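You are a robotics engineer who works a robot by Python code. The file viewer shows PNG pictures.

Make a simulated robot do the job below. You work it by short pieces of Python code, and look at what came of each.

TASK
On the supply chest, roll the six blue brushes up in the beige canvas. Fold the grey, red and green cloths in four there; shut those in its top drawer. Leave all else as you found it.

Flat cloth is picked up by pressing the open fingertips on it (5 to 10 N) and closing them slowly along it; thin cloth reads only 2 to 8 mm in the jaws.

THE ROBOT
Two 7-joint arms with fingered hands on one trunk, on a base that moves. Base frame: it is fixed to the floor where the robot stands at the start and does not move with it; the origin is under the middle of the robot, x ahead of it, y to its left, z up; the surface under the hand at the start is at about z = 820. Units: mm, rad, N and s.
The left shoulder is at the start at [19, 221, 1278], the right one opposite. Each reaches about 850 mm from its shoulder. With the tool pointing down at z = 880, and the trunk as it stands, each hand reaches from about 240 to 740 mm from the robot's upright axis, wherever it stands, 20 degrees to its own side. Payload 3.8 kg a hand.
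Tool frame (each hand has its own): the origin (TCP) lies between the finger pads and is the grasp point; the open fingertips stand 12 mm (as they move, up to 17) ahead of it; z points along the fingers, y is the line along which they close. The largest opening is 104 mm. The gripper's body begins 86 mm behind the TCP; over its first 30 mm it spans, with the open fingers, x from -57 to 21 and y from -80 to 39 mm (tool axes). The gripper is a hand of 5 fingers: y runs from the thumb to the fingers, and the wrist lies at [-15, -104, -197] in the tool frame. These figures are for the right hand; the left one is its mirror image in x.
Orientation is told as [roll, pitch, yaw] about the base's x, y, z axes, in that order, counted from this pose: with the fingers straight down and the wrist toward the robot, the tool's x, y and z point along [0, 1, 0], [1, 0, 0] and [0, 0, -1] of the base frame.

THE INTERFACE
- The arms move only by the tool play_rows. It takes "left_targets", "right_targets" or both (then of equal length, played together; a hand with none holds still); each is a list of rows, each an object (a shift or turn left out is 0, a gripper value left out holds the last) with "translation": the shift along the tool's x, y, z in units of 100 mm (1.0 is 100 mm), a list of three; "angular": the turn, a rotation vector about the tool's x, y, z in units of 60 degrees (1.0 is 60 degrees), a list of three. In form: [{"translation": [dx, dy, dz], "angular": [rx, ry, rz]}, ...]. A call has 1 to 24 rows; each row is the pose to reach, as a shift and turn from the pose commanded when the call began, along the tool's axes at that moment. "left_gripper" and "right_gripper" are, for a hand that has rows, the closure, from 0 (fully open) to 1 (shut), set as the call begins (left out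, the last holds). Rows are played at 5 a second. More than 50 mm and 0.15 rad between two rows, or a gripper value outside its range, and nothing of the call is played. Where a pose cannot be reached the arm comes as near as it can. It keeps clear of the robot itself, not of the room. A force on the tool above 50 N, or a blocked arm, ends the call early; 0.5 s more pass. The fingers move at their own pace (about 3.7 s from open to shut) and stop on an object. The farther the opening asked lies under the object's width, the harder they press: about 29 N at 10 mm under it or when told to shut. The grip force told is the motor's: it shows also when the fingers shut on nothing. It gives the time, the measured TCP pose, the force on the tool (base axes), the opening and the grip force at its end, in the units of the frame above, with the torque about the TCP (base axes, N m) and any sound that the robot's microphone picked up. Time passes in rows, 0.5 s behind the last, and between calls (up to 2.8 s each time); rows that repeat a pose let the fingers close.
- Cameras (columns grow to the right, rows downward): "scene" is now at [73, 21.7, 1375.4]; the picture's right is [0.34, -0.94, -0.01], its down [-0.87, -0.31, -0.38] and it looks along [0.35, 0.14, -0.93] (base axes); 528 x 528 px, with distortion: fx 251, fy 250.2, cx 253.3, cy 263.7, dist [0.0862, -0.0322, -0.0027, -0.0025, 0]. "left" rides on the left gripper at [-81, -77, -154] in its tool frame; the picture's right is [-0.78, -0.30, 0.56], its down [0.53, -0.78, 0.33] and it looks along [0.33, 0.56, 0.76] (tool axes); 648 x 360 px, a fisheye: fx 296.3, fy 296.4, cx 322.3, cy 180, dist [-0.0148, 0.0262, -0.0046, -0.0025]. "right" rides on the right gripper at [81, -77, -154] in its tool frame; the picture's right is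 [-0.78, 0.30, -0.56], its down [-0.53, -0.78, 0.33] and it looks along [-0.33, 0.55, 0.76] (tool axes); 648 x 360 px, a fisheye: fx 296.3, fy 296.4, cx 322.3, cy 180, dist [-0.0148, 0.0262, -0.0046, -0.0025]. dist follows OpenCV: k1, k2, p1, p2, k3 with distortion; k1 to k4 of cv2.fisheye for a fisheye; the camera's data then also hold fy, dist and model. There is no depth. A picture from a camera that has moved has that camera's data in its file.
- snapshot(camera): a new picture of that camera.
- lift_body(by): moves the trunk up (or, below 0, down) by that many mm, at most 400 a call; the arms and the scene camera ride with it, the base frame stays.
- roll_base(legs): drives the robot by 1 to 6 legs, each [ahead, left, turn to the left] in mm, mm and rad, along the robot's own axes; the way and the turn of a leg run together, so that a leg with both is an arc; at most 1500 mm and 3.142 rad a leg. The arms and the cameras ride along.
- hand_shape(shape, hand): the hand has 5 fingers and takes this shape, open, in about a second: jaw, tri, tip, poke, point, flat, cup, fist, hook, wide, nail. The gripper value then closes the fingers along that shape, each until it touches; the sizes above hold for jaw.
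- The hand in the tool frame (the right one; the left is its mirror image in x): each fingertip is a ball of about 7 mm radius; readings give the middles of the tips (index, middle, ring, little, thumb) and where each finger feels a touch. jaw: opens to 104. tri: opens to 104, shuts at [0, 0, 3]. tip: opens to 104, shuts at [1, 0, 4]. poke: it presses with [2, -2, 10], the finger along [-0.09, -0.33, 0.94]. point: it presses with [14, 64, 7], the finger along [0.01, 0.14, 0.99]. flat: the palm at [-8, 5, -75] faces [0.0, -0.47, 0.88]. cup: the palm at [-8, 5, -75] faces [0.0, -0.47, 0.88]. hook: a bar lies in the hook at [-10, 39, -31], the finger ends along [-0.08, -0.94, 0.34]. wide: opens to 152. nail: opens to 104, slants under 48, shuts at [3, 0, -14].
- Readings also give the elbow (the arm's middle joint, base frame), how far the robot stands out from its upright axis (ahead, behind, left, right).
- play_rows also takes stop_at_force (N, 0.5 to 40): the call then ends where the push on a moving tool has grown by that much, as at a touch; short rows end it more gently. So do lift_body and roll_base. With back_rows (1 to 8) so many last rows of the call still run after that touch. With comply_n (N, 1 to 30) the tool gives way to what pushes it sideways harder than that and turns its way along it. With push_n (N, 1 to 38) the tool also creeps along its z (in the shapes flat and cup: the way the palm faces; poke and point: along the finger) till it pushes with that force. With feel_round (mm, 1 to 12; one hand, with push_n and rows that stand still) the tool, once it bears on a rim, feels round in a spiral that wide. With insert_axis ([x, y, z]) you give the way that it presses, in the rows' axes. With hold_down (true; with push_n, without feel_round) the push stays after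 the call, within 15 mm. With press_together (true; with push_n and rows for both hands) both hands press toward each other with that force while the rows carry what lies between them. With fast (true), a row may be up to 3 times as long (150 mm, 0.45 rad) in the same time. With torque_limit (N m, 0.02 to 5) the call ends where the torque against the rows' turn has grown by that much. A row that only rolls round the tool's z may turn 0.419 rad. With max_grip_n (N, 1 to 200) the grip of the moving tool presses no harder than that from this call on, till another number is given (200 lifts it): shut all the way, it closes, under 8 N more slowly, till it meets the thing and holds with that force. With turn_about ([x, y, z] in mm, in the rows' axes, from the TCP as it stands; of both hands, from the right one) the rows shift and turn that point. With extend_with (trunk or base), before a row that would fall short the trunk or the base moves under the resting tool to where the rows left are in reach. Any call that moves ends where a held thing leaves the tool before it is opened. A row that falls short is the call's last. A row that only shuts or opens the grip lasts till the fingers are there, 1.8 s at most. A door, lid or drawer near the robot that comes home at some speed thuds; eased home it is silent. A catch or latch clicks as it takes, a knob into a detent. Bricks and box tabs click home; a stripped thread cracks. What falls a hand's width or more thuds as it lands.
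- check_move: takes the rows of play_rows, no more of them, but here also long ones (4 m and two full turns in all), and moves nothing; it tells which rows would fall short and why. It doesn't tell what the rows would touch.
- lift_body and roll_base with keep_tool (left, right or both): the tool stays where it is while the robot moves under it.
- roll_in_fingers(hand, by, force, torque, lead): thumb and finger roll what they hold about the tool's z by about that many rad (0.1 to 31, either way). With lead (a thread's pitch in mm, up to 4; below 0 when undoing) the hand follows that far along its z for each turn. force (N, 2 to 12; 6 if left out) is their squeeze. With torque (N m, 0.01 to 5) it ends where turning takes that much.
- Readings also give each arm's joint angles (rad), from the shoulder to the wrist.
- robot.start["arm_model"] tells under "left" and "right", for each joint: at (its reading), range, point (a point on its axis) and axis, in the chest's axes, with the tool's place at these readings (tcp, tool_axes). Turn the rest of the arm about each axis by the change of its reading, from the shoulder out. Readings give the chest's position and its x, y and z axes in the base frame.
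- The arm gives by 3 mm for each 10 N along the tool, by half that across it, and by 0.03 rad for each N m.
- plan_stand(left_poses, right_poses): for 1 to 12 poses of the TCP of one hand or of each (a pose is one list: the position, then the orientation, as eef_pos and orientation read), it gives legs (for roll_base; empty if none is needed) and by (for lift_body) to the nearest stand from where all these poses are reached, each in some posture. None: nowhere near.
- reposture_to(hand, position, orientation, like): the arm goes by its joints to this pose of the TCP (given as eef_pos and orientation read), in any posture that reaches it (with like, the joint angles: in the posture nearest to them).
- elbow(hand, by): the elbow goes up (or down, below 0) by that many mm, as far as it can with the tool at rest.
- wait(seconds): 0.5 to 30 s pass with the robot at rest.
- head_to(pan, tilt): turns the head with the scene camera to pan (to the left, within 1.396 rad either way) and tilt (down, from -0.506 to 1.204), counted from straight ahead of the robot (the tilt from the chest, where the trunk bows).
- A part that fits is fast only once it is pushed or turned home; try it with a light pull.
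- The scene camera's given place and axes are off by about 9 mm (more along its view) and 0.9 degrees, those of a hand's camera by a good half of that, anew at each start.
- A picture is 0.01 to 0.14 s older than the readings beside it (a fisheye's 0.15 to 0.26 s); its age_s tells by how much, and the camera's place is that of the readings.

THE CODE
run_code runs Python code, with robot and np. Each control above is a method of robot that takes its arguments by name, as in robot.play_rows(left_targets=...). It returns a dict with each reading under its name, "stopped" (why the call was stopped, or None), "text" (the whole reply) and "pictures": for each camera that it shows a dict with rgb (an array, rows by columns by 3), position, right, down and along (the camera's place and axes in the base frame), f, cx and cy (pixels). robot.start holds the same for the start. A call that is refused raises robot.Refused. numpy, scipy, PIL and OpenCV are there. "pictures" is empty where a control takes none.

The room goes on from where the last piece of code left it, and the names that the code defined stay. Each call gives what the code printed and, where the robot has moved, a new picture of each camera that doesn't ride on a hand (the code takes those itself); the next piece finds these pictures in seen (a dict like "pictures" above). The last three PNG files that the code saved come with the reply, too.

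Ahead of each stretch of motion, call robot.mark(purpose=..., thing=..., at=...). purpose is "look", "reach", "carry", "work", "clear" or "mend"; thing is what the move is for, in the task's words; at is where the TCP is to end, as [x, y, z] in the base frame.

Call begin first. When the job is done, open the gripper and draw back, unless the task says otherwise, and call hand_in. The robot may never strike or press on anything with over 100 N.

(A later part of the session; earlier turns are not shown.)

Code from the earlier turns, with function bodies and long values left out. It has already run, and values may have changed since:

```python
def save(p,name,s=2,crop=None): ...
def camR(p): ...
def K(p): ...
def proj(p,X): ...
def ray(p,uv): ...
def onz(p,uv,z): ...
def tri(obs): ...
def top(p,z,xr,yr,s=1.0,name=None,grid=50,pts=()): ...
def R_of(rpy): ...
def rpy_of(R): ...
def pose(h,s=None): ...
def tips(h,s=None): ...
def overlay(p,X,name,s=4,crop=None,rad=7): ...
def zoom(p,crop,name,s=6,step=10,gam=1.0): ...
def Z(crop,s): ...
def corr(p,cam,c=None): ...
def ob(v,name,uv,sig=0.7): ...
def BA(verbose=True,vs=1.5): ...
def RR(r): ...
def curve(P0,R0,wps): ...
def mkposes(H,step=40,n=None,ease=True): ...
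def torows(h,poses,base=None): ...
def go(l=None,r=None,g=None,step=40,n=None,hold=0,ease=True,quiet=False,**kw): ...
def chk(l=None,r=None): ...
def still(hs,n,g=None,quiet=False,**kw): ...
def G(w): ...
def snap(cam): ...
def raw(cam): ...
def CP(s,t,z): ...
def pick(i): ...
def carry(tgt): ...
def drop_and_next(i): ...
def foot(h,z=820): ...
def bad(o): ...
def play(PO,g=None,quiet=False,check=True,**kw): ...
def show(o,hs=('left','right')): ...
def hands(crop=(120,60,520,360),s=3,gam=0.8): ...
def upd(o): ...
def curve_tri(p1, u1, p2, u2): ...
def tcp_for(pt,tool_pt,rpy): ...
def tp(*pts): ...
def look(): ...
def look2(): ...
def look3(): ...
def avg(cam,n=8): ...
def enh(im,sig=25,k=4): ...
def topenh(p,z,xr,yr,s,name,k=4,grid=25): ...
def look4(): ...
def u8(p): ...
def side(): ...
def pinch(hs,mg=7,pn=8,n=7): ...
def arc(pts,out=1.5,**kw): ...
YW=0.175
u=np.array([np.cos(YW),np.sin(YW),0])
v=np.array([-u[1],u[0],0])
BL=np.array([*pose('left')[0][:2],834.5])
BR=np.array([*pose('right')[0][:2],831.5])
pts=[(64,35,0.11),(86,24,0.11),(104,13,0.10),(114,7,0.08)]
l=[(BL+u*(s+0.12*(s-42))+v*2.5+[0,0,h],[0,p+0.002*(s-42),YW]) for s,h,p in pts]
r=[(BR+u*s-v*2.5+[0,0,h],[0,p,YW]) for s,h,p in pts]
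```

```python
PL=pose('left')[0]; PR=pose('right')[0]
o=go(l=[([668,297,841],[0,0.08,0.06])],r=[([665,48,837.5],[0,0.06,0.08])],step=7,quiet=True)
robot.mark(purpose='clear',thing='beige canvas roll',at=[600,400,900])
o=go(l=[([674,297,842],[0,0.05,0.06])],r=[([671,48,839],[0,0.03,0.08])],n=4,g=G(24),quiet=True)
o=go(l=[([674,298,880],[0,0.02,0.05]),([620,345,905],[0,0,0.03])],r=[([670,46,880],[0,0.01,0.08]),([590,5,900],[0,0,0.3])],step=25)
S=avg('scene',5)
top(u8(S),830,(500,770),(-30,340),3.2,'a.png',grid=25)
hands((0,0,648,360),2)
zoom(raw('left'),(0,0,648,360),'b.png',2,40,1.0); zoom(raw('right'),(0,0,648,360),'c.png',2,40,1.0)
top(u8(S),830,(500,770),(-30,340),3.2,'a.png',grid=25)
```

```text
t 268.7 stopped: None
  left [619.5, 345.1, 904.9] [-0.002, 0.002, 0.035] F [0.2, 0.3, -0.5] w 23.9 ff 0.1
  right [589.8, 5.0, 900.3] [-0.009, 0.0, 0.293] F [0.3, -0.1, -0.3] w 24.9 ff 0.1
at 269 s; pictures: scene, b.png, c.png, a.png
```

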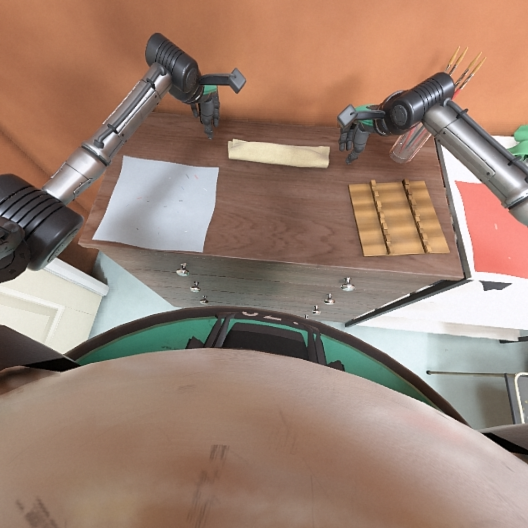

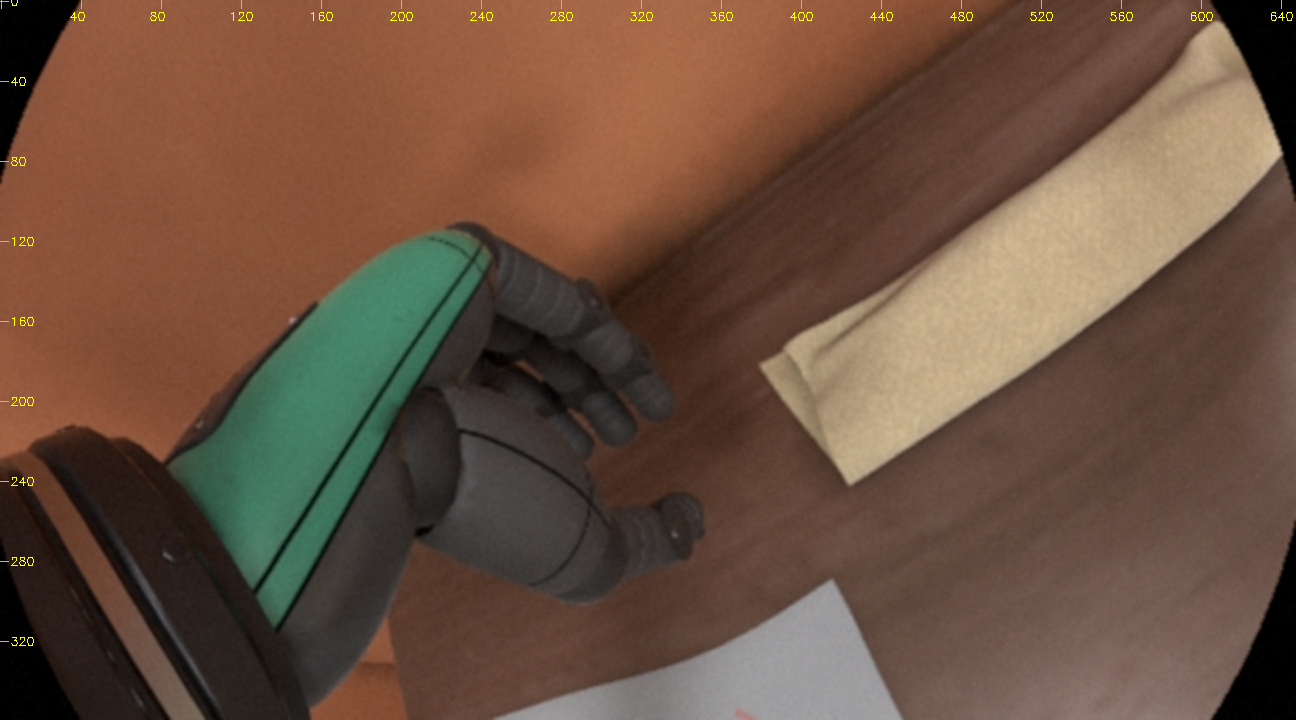

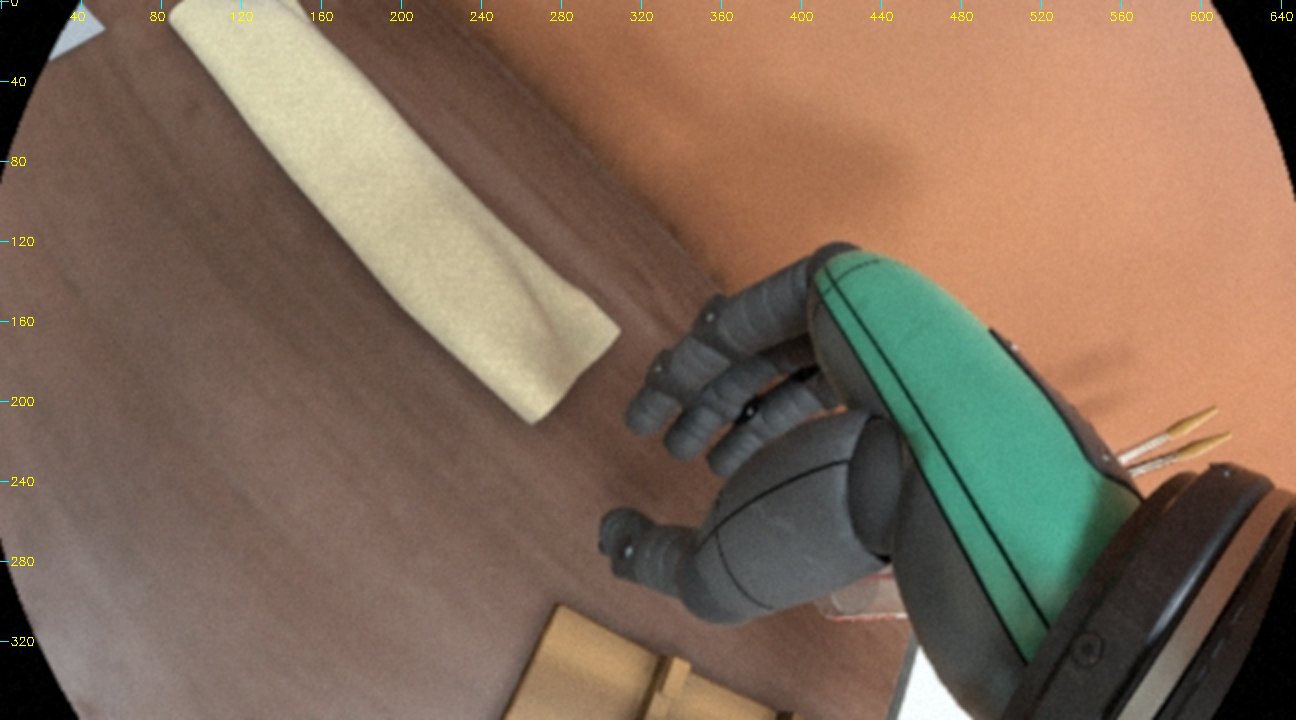

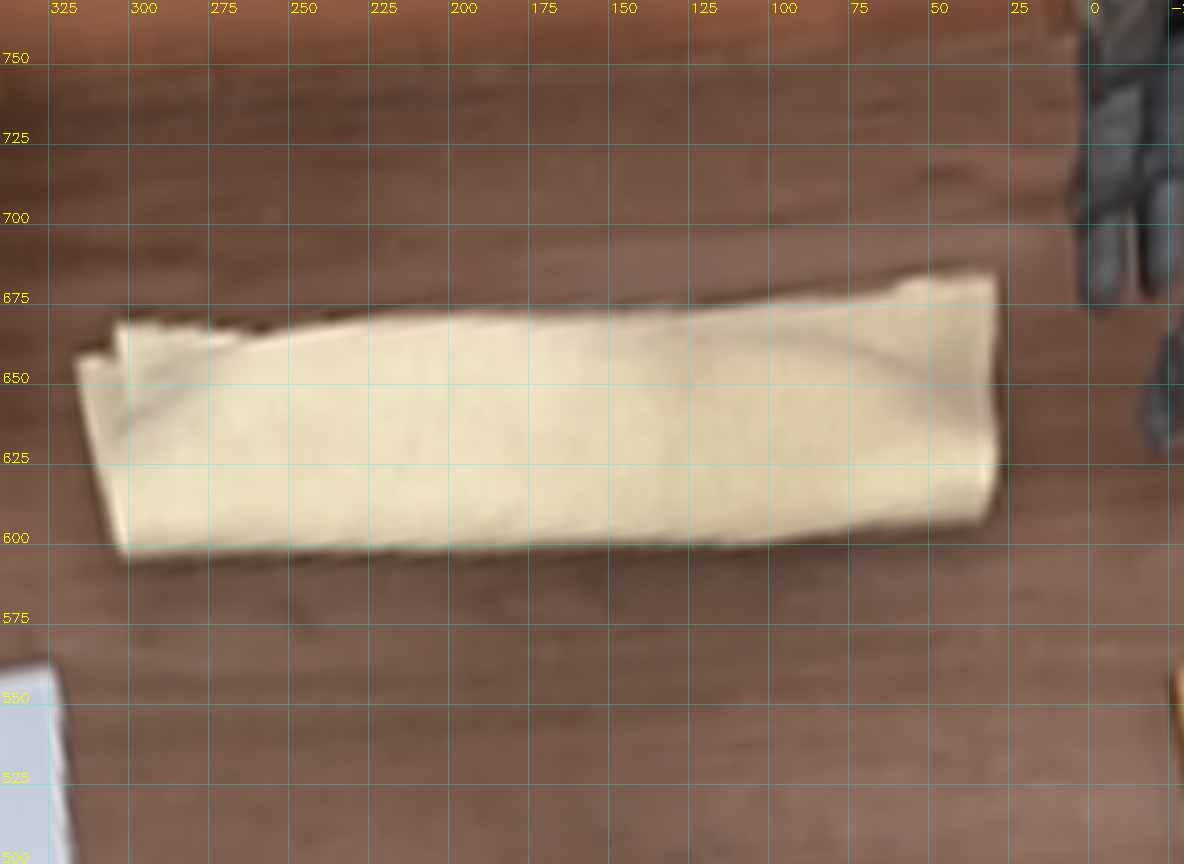

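```python
top(u8(S),822,(270,630),(270,650),3.2,'a.png',grid=25)
chk(l=[([500,520,900],[0,0,0.04]),([432,570,834],[0,0,0.04]),([400,500,985],[0,0,0.04])],r=[([500,200,900],[0,0,0.04]),([440,333,834],[0,0,0.04]),([410,263,985],[0,0,0.04])])
```

```text
every row is in reach
left fingertips at the last pose, as now bent (base frame): [[419.0, 495.0, 980.0], [419.0, 512.0, 980.0], [419.0, 528.0, 984.0], [421.0, 543.0, 996.0], [380.0, 500.0, 981.0]]
right fingertips at the last pose, as now bent (base frame): [[427.0, 269.0, 982.0], [428.0, 252.0, 982.0], [429.0, 236.0, 986.0], [433.0, 220.0, 998.0], [389.0, 262.0, 983.0]]
at 269 s; pictures: scene, a.png
```

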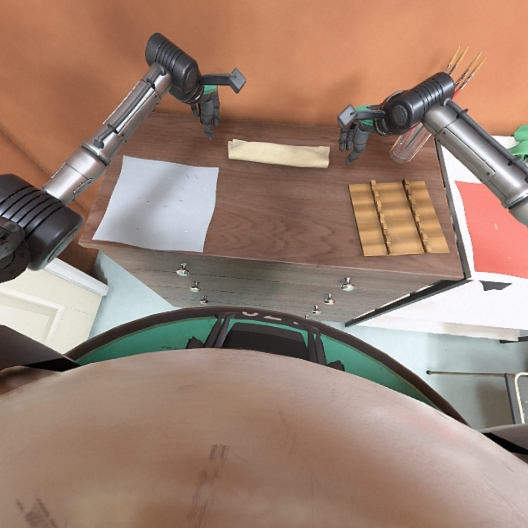

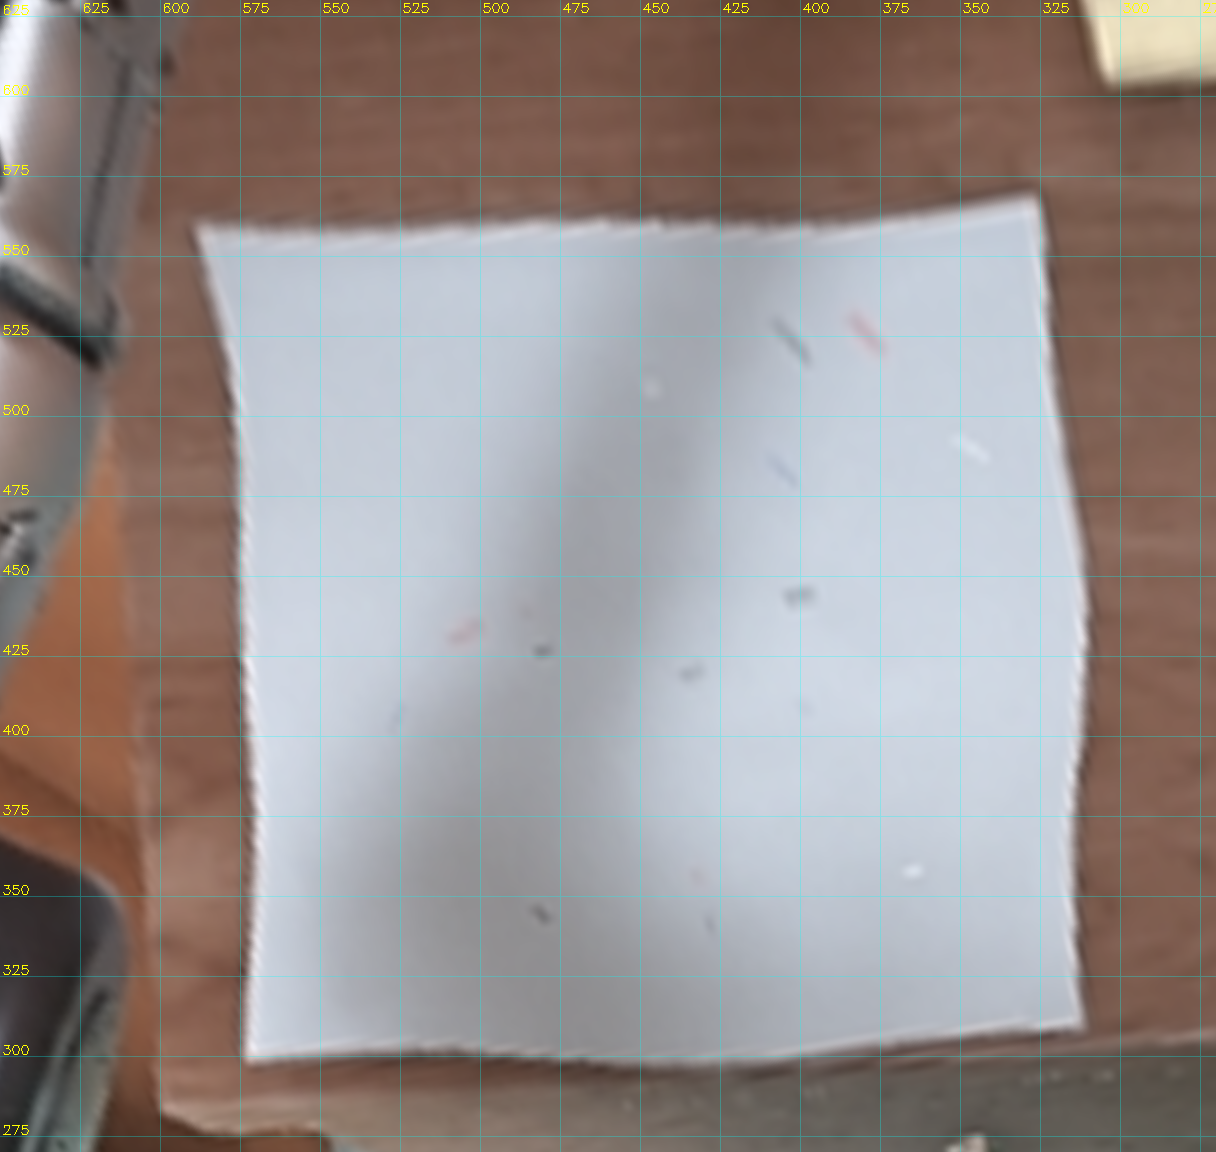

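```python
YW=0.036; u=np.array([np.cos(YW),np.sin(YW),0]); v=np.array([-u[1],u[0],0])
robot.mark(purpose='reach',thing='grey cloth',at=[434,562,834])
o=go(l=[([520,480,905],[0,0,YW]),([434,562,868],[0,0,YW])],r=[([505,190,905],[0,0.01,0.12]),([438.5,326,868],[0,0.015,YW])],g=G(40),step=40)
La=avg('left',3); Ra=avg('right',3)
top(u8(La),822,(330,610),(380,640),4,'a.png',grid=20,pts=foot('left'))
top(u8(Ra),822,(330,610),(260,520),4,'b.png',grid=20,pts=foot('right'))
```

```text
t 271.6 stopped: None
  left [435.6, 562.4, 867.6] [0.0, 0.0, 0.034] F [0.2, 0.1, 0.0] w 38.6 ff 0.1
  right [436.7, 326.3, 869.5] [0.002, 0.012, 0.037] F [0.3, -0.2, -0.4] w 40.0 ff 0.1
at 272 s; pictures: scene, a.png, b.png
```

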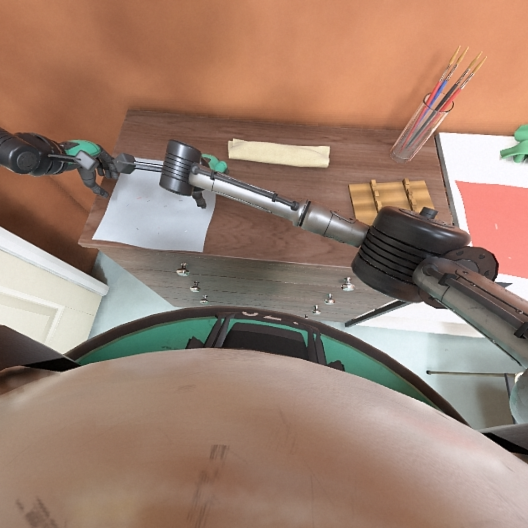

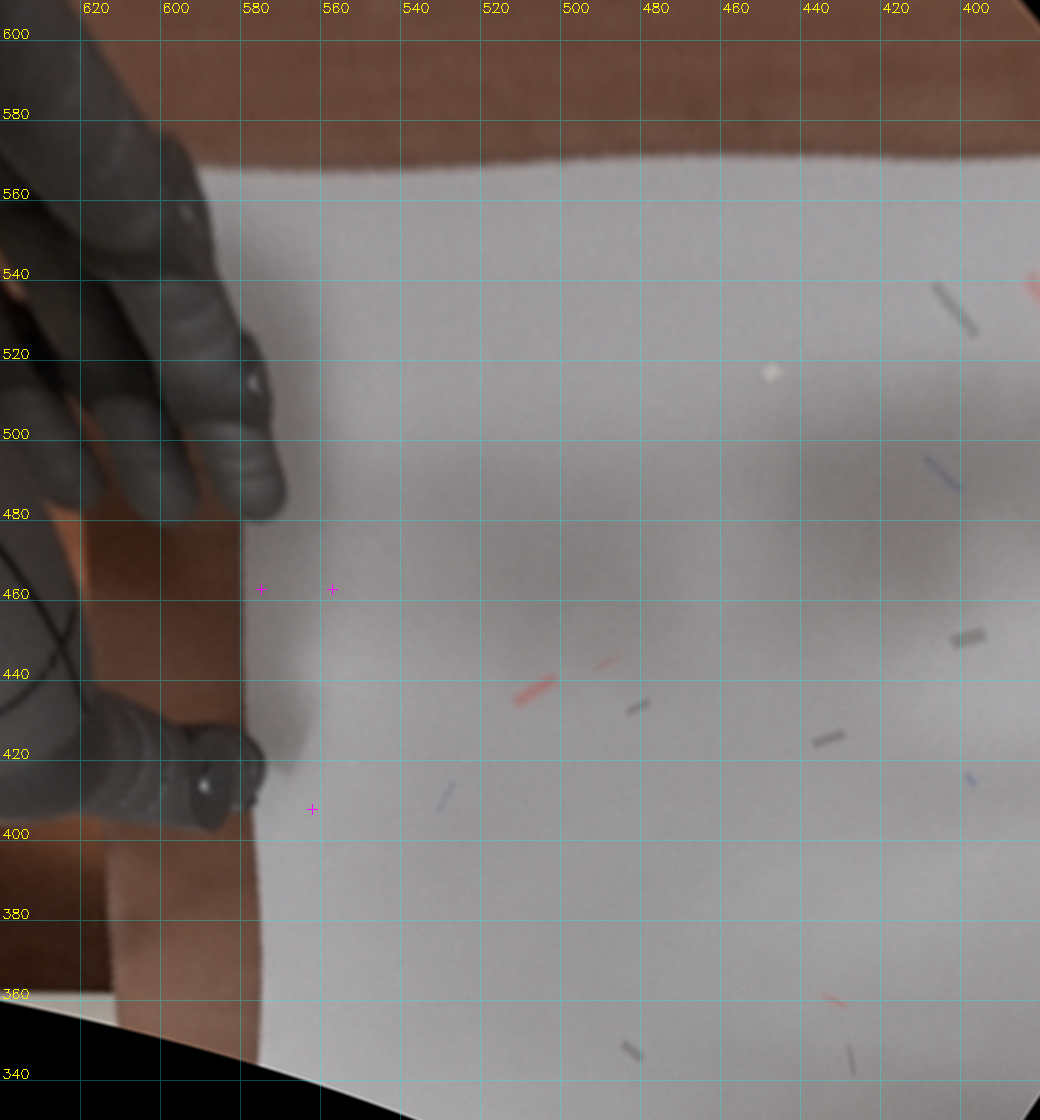

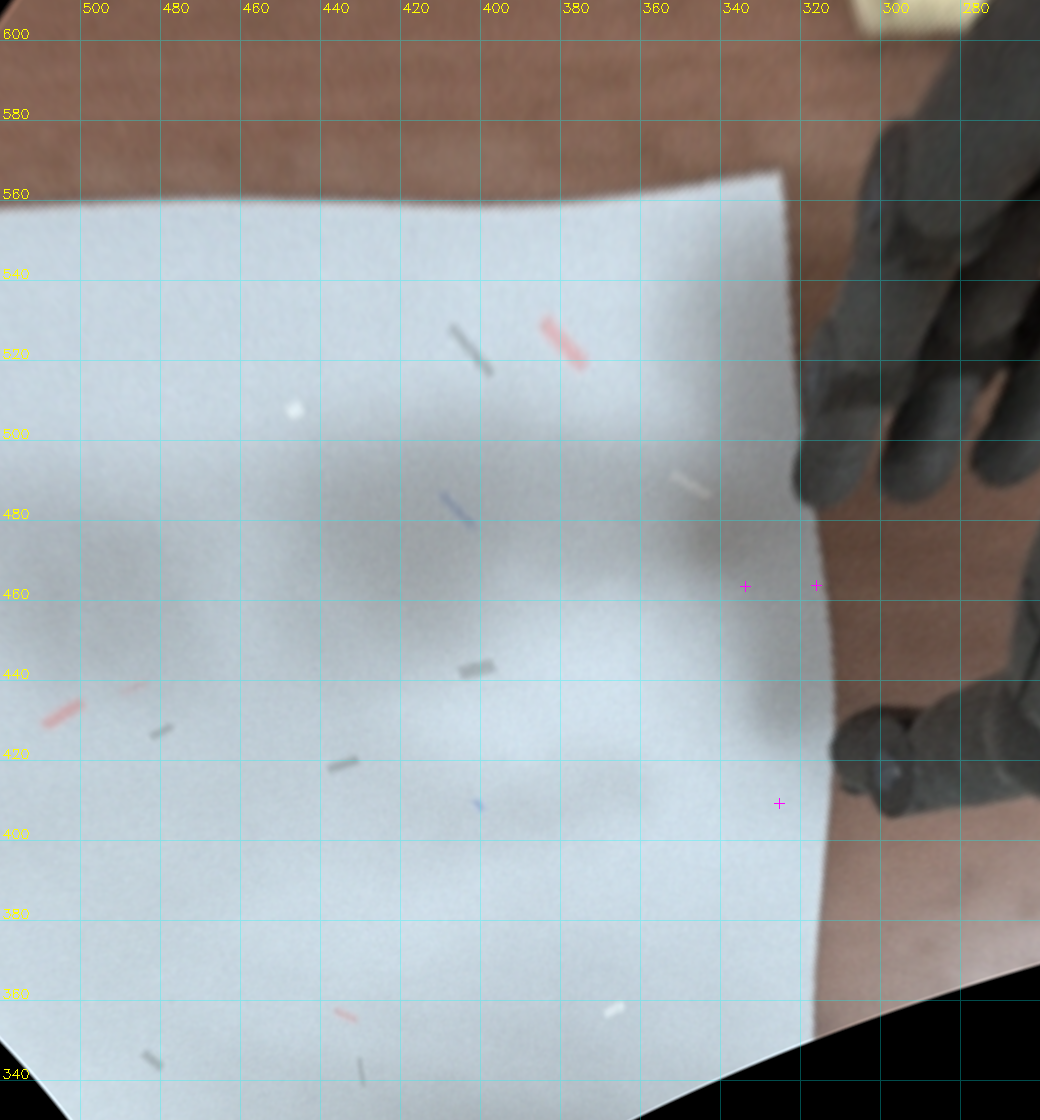

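```python
o=go(l=[([435,561,836],[0,0,YW])],r=[([439,329,833.5],[0,0.015,YW])],step=12,quiet=True)
pinch(['left','right'],pn=7)
hands((60,0,520,360),2)
top(snap('scene'),822,(270,630),(270,650),2.6,'c.png',grid=25)
```

```text
left pressed [434.9, 561.1, 835.3] [-0.5, 0.8, 7.7] [0.01, -0.15, 0.01]
right pressed [439.0, 329.3, 831.3] [1.9, -1.3, 7.4] [0.03, -0.17, 0.04]
t 278.0 stopped: None
  left [434.7, 560.0, 836.0] [0.0, -0.003, 0.032] F [-0.7, -1.1, 7.2] w 0.0 ff 6.6
  right [438.0, 329.6, 832.4] [0.005, 0.019, 0.04] F [0.7, 0.1, 6.8] w 0.0 ff 6.3
  * left_mean force [-0.59, -1.24, 6.92]
  * right_mean force [0.29, 0.13, 6.85]
at 278 s; pictures: scene, a.png, b.png, c.png
```

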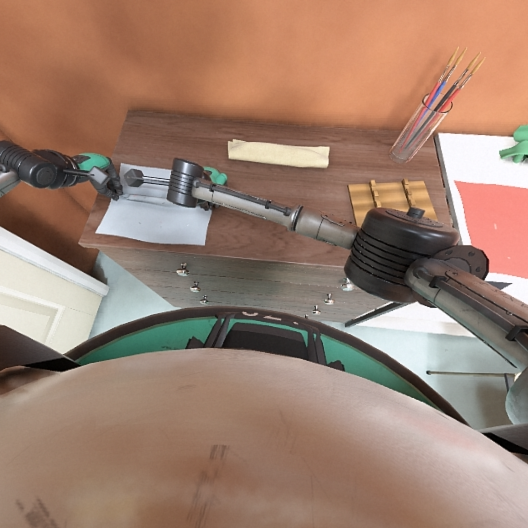

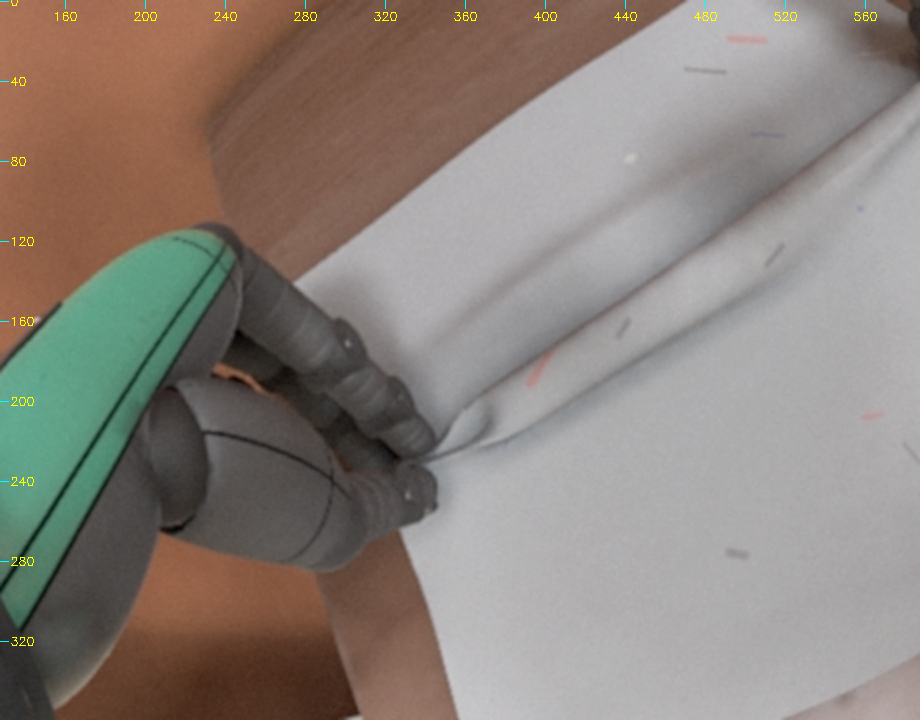

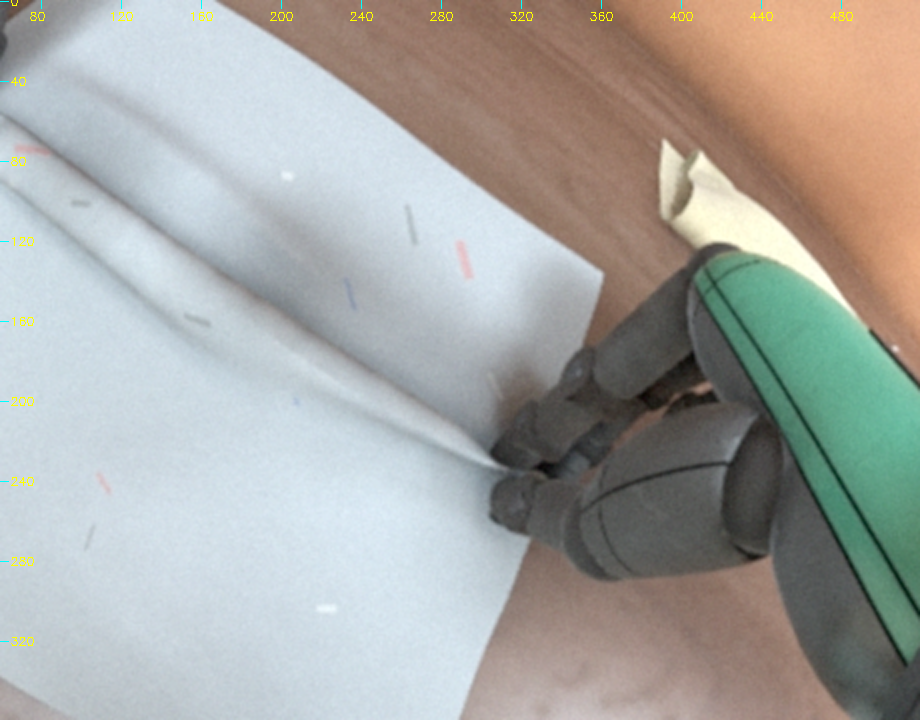

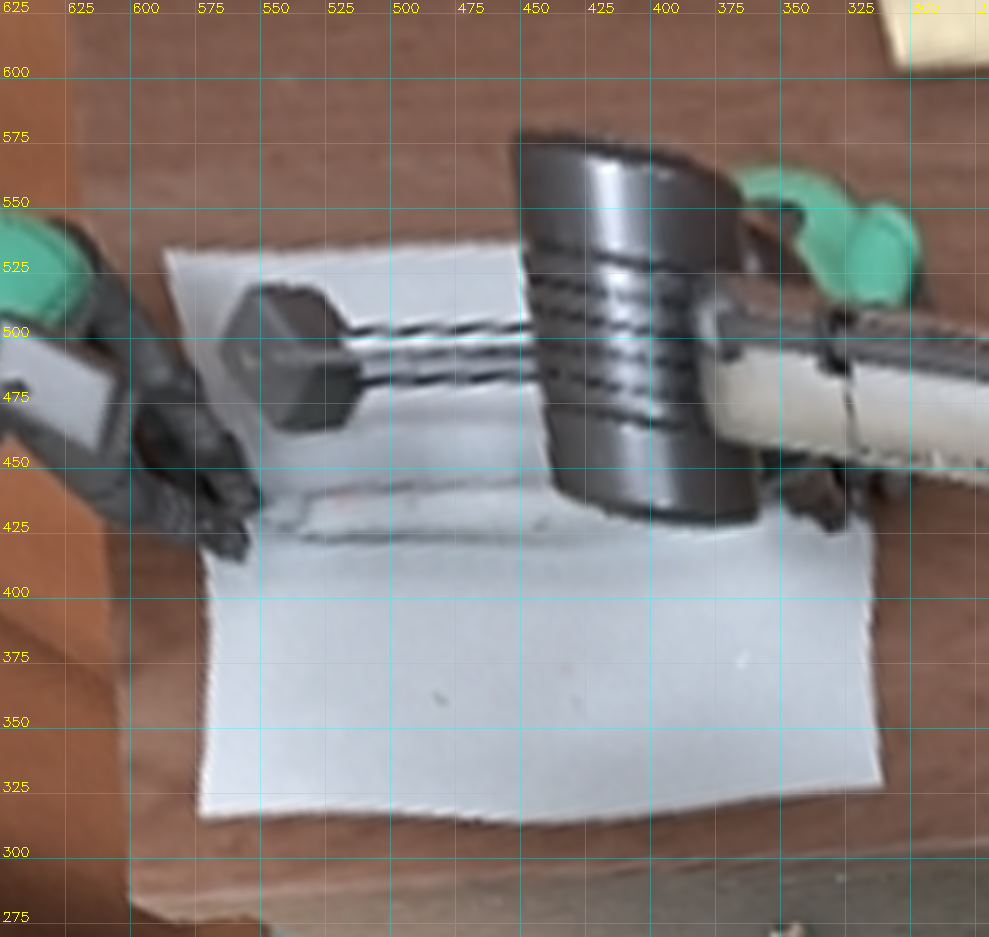

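```python
def two(c,sp,yaw,pitch=0,dz=2.5,off=(5.5,1.5)):
    # c: middle point (scene frame), sp: spacing; returns left and right waypoints
    vv=np.array([-np.sin(yaw),np.cos(yaw),0]); c=np.array(c,float)
    return (c+vv*sp/2+[off[0],off[1],dz],[0,pitch,yaw]),(c-vv*sp/2,[0,pitch,yaw])
def go2(W,**kw):
    return go(l=[w[0] for w in W],r=[w[1] for w in W],**kw)
robot.mark(purpose='work',thing='fold the grey cloth in half',at=[350,380,836])
SP=232
o=go2([two([434,444,880],SP,YW),two([436,438,950],SP,YW),two([460,370,985],SP,YW),two([500,275,985],SP,YW)],step=30)
hands((60,0,520,360),2)
zoom(raw('scene'),(120,60,380,300),'c.png',4,20,1.0)
```

```text
t 281.2 stopped: None
  left [501.7, 393.1, 983.3] [-0.002, 0.001, 0.035] F [0.2, -0.8, -0.2] w 0.0 ff 7.0
  right [505.3, 159.0, 980.4] [0.0, -0.002, 0.033] F [0.4, 0.7, -0.5] w 0.0 ff 7.4
at 282 s; pictures: scene, a.png, b.png, c.png
```

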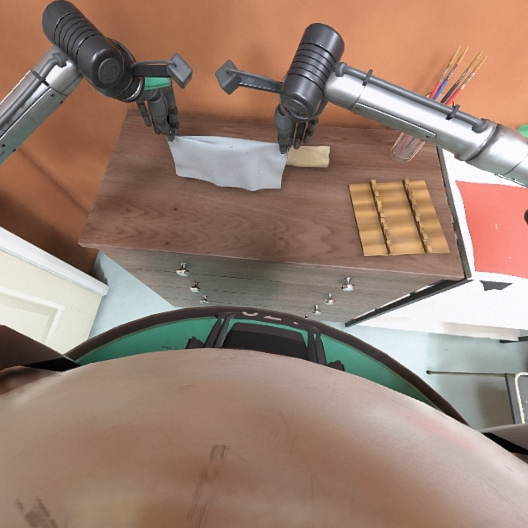

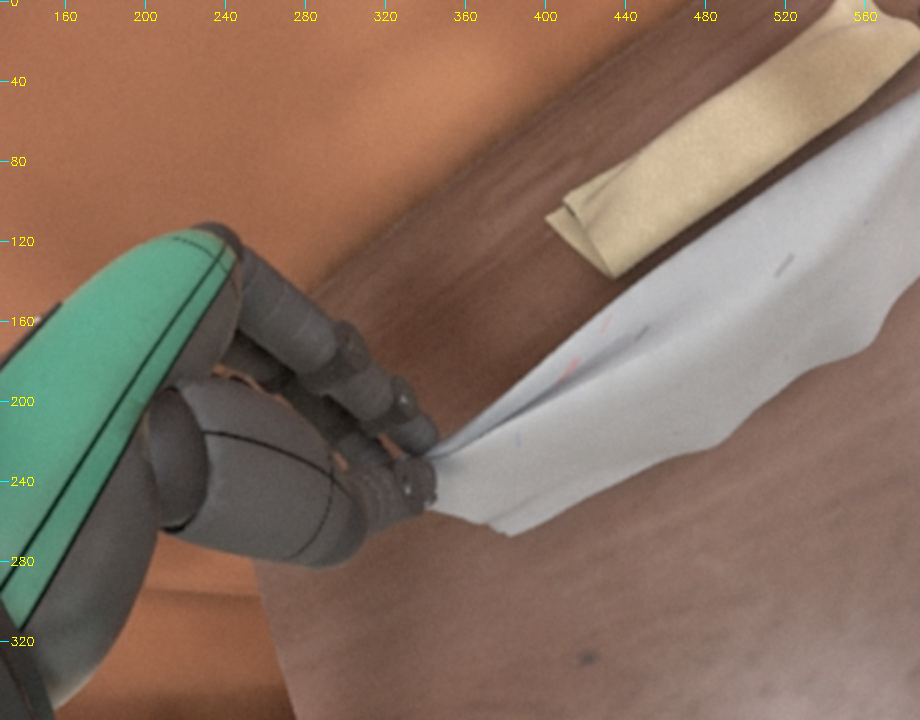

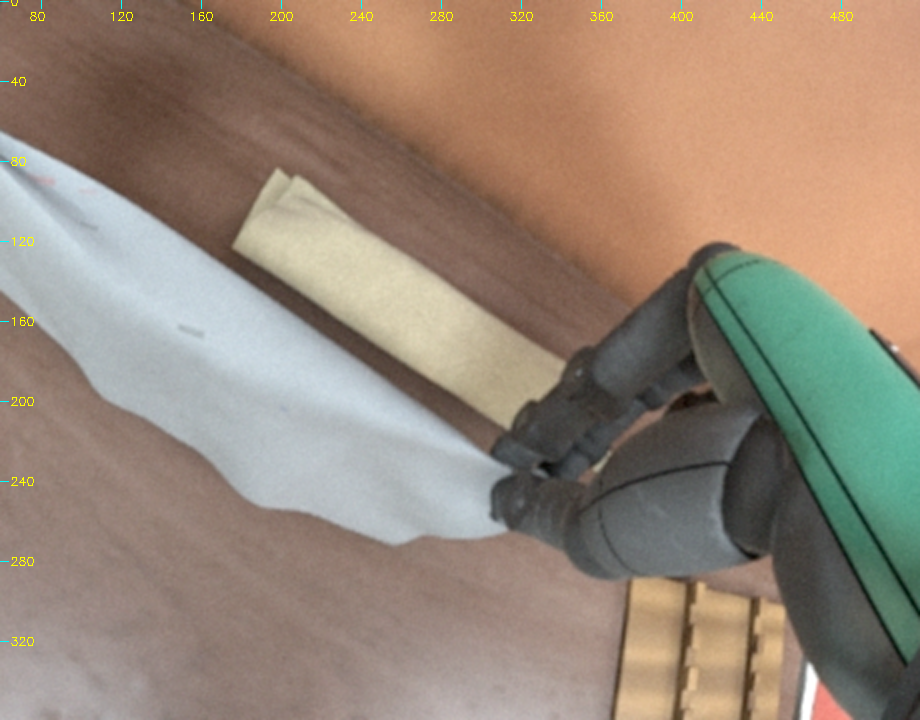

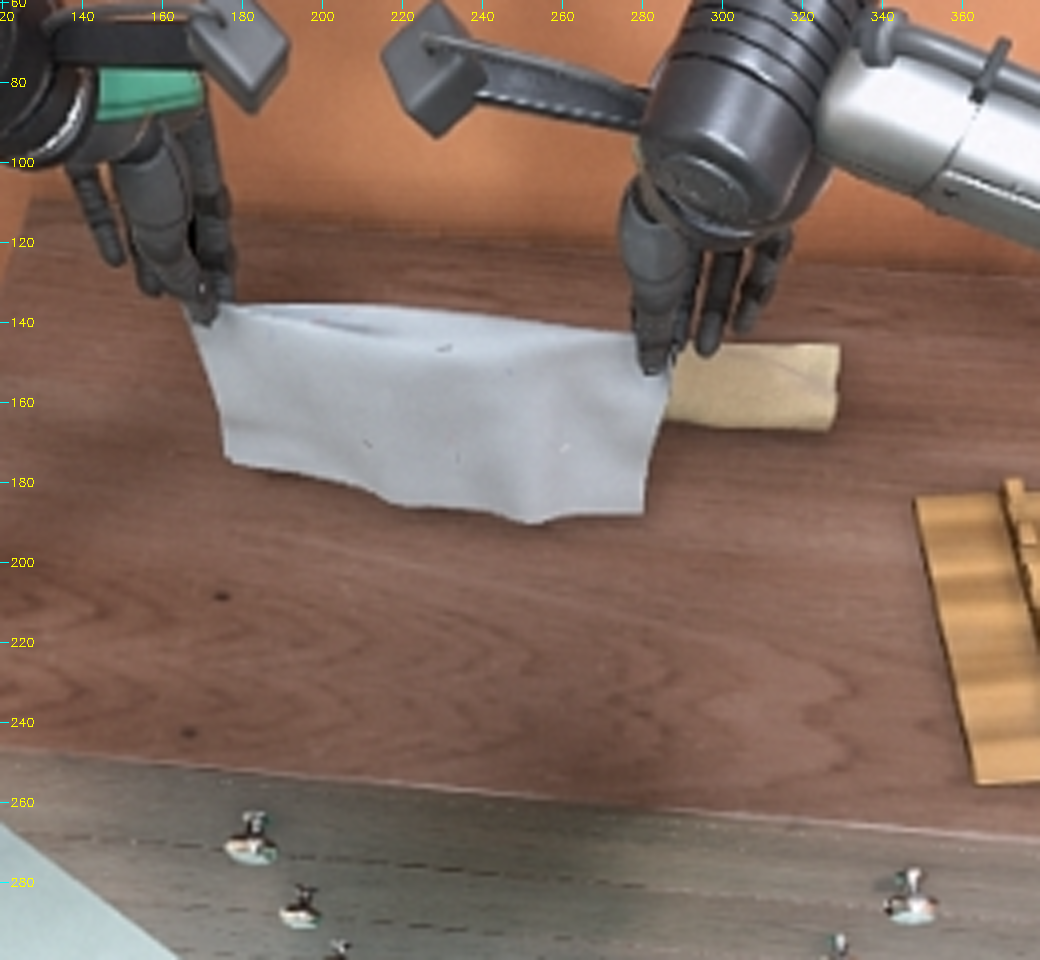

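```python
W=[two([498,272,955],SP,YW),two([478,270,936],SP,YW,-0.04),two([448,269,916],SP,YW,-0.1),two([400,267,874],SP,YW,-0.2),two([368,266,846],SP,YW,-0.3),two([354,265,838],SP,YW,-0.33)]
o=go2(W,step=14)
hands((60,0,520,360),2)
top(snap('scene'),824,(290,560),(100,440),3.2,'c.png',grid=25)
```

```text
t 286.3 stopped: None
  left [355.1, 382.9, 840.7] [0.0, -0.328, 0.038] F [0.4, -1.7, -0.3] w 0.0 ff 7.0
  right [357.3, 148.5, 838.8] [-0.002, -0.33, 0.039] F [0.0, 0.6, -1.0] w 0.0 ff 6.9
at 286 s; pictures: scene, a.png, b.png, c.png
```

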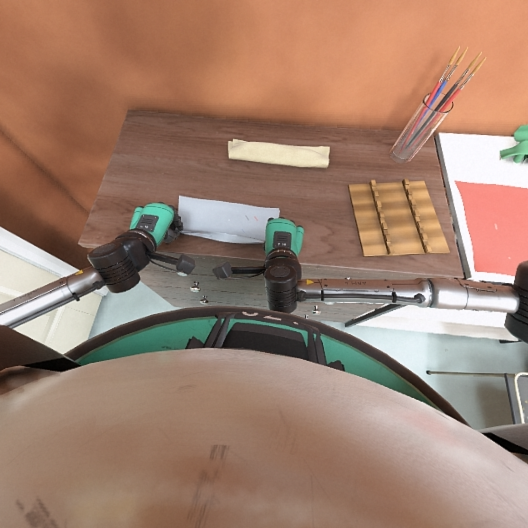

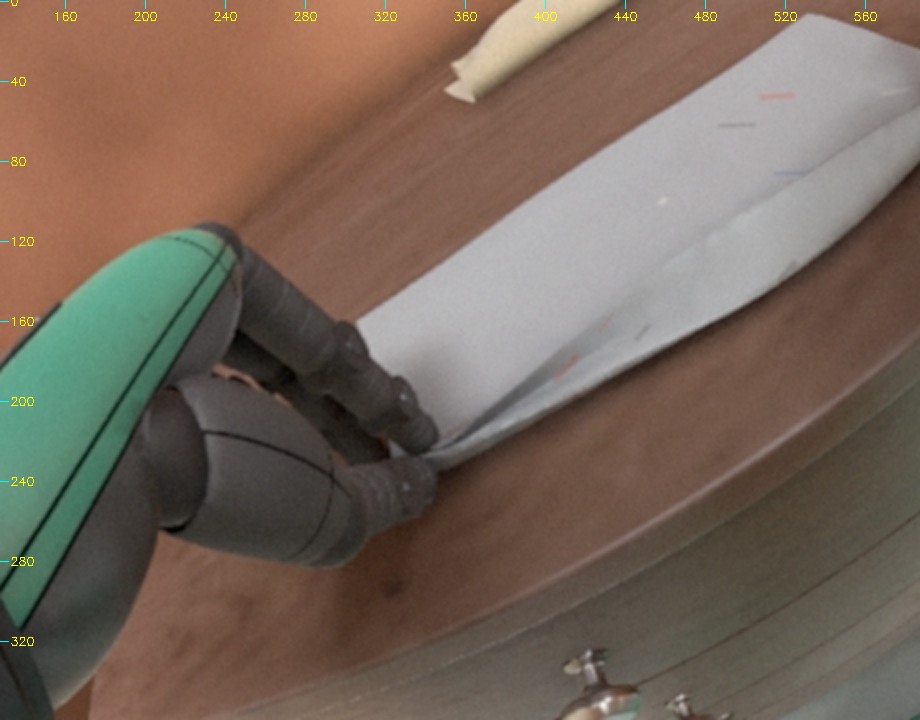

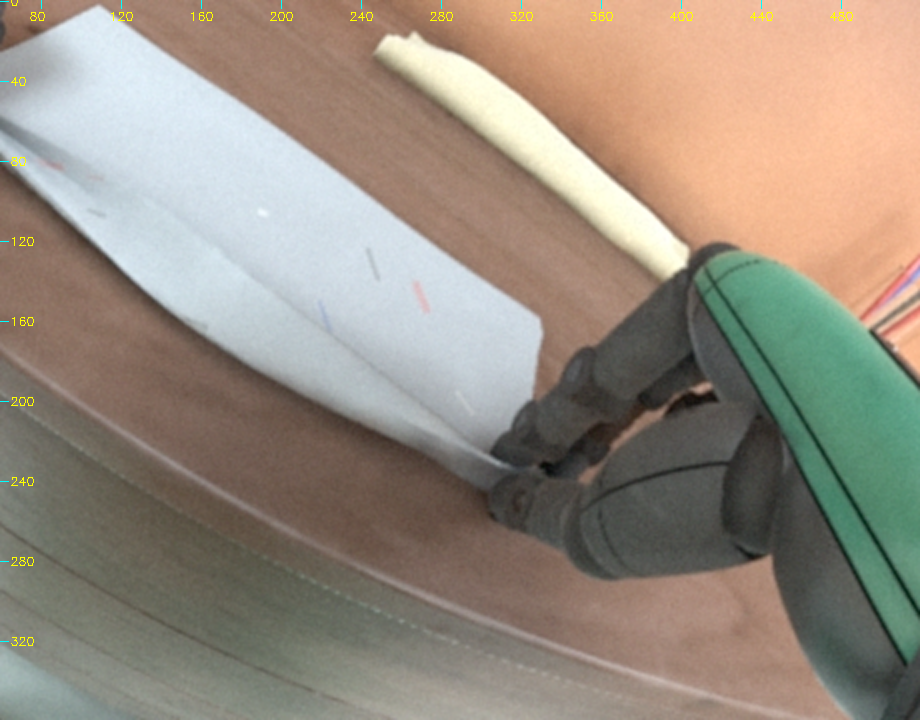

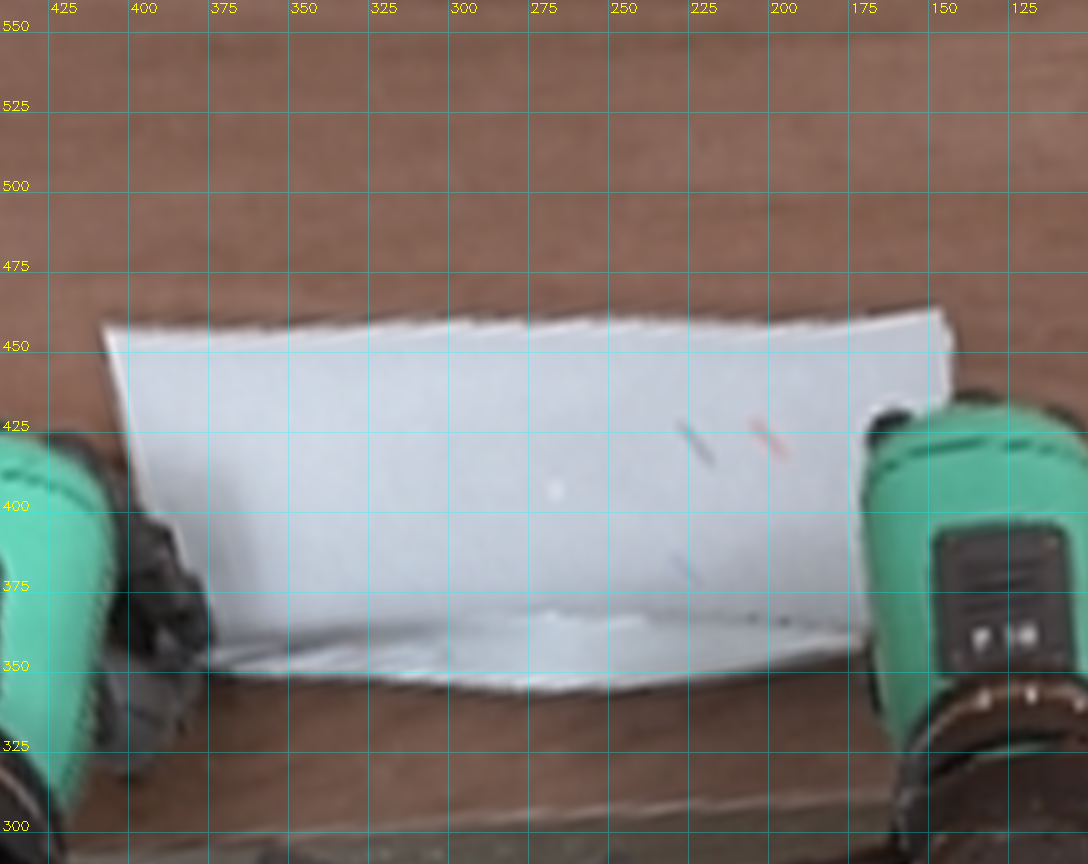

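```python
robot.mark(purpose='clear',thing='grey cloth',at=[345,382,880])
o=go2([two([347,265,840],SP,YW,-0.33),two([338,265,842],SP,YW,-0.3)],n=4,g=G(22),quiet=True)
o=go2([two([340,266,872],SP+10,YW,-0.15)],step=16)
top(avg('scene',3) if False else snap('scene'),824,(290,560),(100,440),3.2,'c.png',grid=25)
yc=272
for xr,xl in ((353,440),(440,353)):
    print(xr,xl)
    chk(l=[([xl,yc+80,890],[0,0,-0.8]),([xl+5,yc,870],[0,0,-1.535]),([xl+5,yc,836],[0,0,-1.535]),([xl+5,yc+130,985],[0,0,-1.535]),([xl-3,570,838],[0,0,-1.535])],
        r=[([xr,yc-80,890],[0,0,0.8]),([xr,yc,870],[0,0,1.606]),([xr,yc,834],[0,0,1.606]),([xr,yc+130,985],[0,0,1.606]),([xr-8,570,838],[0,0,1.606])])
```

```text
t 288.8 stopped: None
  left [340.8, 388.3, 874.7] [0.002, -0.145, 0.035] F [0.2, 0.3, -0.3] w 23.8 ff 0.0
  right [345.0, 146.4, 872.4] [-0.002, -0.155, 0.039] F [0.2, -0.7, -0.8] w 22.5 ff 0.1
353 440
right hand would fall short: row 5 (row 5: joint 2 at its end (1 is at the shoulder); short by 121.0 mm and 0.0 rad; no clear posture reaches the last pose from here; it does with the base 71.0 mm ahead and 71.0 to the left and the trunk moved by -150.0; with extend_with the robot looks for a place from which the rows are in reach)
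left fingertips at the last pose, as now bent (base frame): [[431.0, 552.0, 834.0], [448.0, 553.0, 835.0], [465.0, 553.0, 838.0], [481.0, 551.0, 850.0], [436.0, 589.0, 835.0]]
right fingertips at the last pose, as now bent (base frame): [[340.0, 587.0, 833.0], [357.0, 588.0, 833.0], [373.0, 588.0, 837.0], [389.0, 592.0, 849.0], [347.0, 549.0, 834.0]]
440 353
right hand would fall short: row 5 (row 5: joint 2 at its end (1 is at the shoulder); short by 175.0 mm and 0.0 rad; no clear posture reaches the last pose from here; it does with the base 71.0 mm ahead and 71.0 to the left and the trunk moved by -300.0; with extend_with the robot looks for a place from which the rows are in reach)
left fingertips at the last pose, as now bent (base frame): [[344.0, 552.0, 834.0], [361.0, 553.0, 835.0], [378.0, 553.0, 838.0], [394.0, 551.0, 850.0], [349.0, 589.0, 835.0]]
right fingertips at the last pose, as now bent (base frame): [[427.0, 587.0, 833.0], [444.0, 587.0, 833.0], [460.0, 588.0, 837.0], [476.0, 591.0, 849.0], [434.0, 549.0, 834.0]]
at 289 s; pictures: scene, c.png
```

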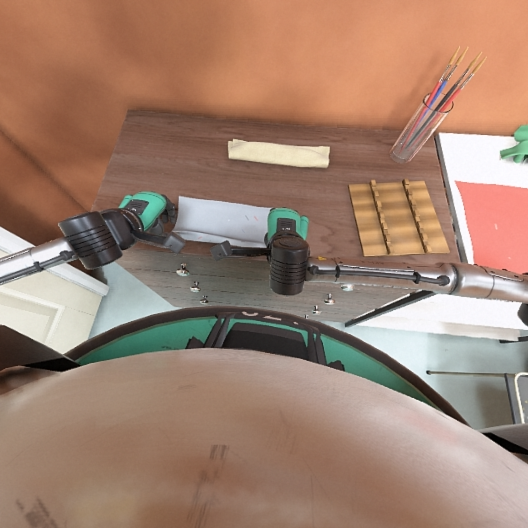

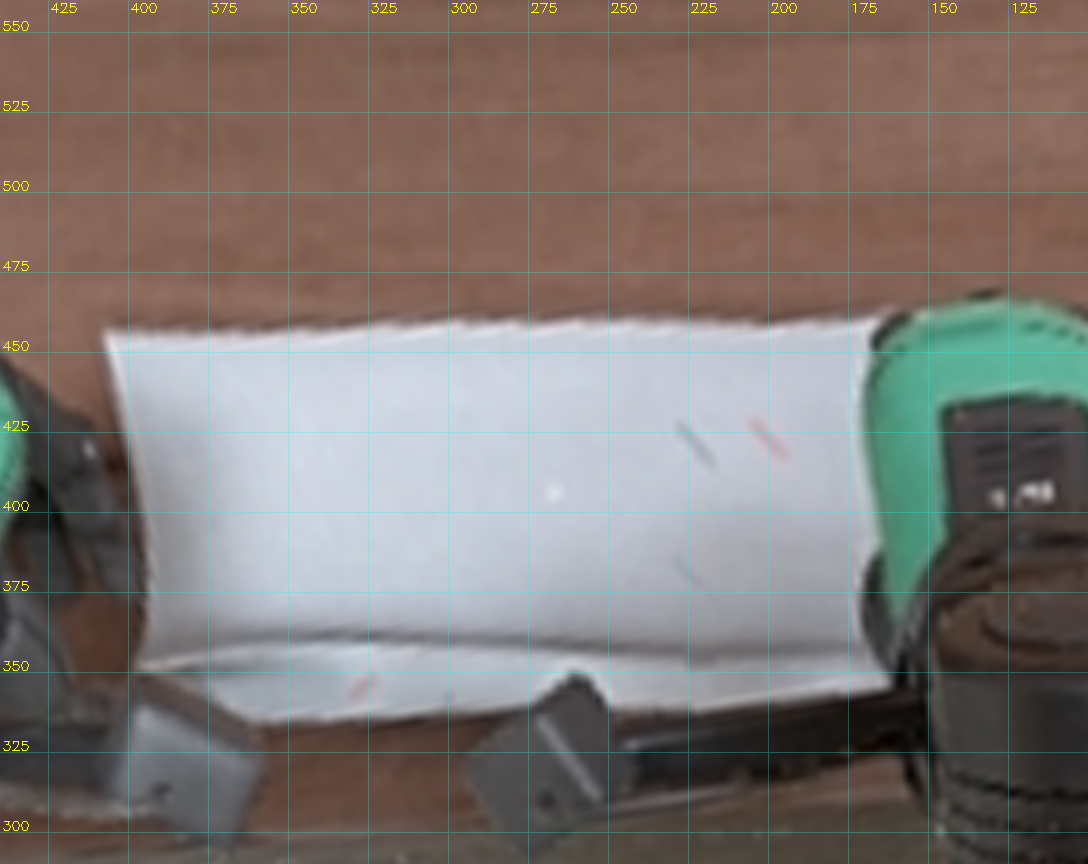

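```python
Y2=0.085; H=np.pi/2
robot.mark(purpose='reach',thing='grey cloth',at=[442,276,836])
o=go(l=[([390,380,885],[0,0,-0.75]),([438,330,880],[0,0,-H+Y2+0.1]),([442,276,866],[0,0,-H+Y2])],
     r=[([345,160,885],[0,0,0.85]),([348,215,880],[0,0.01,H+Y2-0.1]),([350,266,866],[0,0.015,H+Y2])],g=G(40),step=35)
La=avg('left',3); Ra=avg('right',3)
top(u8(La),825,(310,500),(110,430),3.6,'a.png',grid=20,pts=foot('left'))
top(u8(Ra),823,(310,500),(110,430),3.6,'b.png',grid=20,pts=foot('right'))
zoom(raw('scene'),(120,120,380,300),'c.png',4,20,1.0)
```

```text
t 293.0 stopped: None
  left [442.9, 276.2, 865.8] [0.0, 0.002, -1.484] F [0.2, -0.1, -0.1] w 40.7 ff 0.1
  right [350.1, 265.5, 865.1] [0.005, 0.016, 1.649] F [0.3, -0.6, -0.5] w 39.5 ff 0.1
at 293 s; pictures: scene, a.png, b.png, c.png
```

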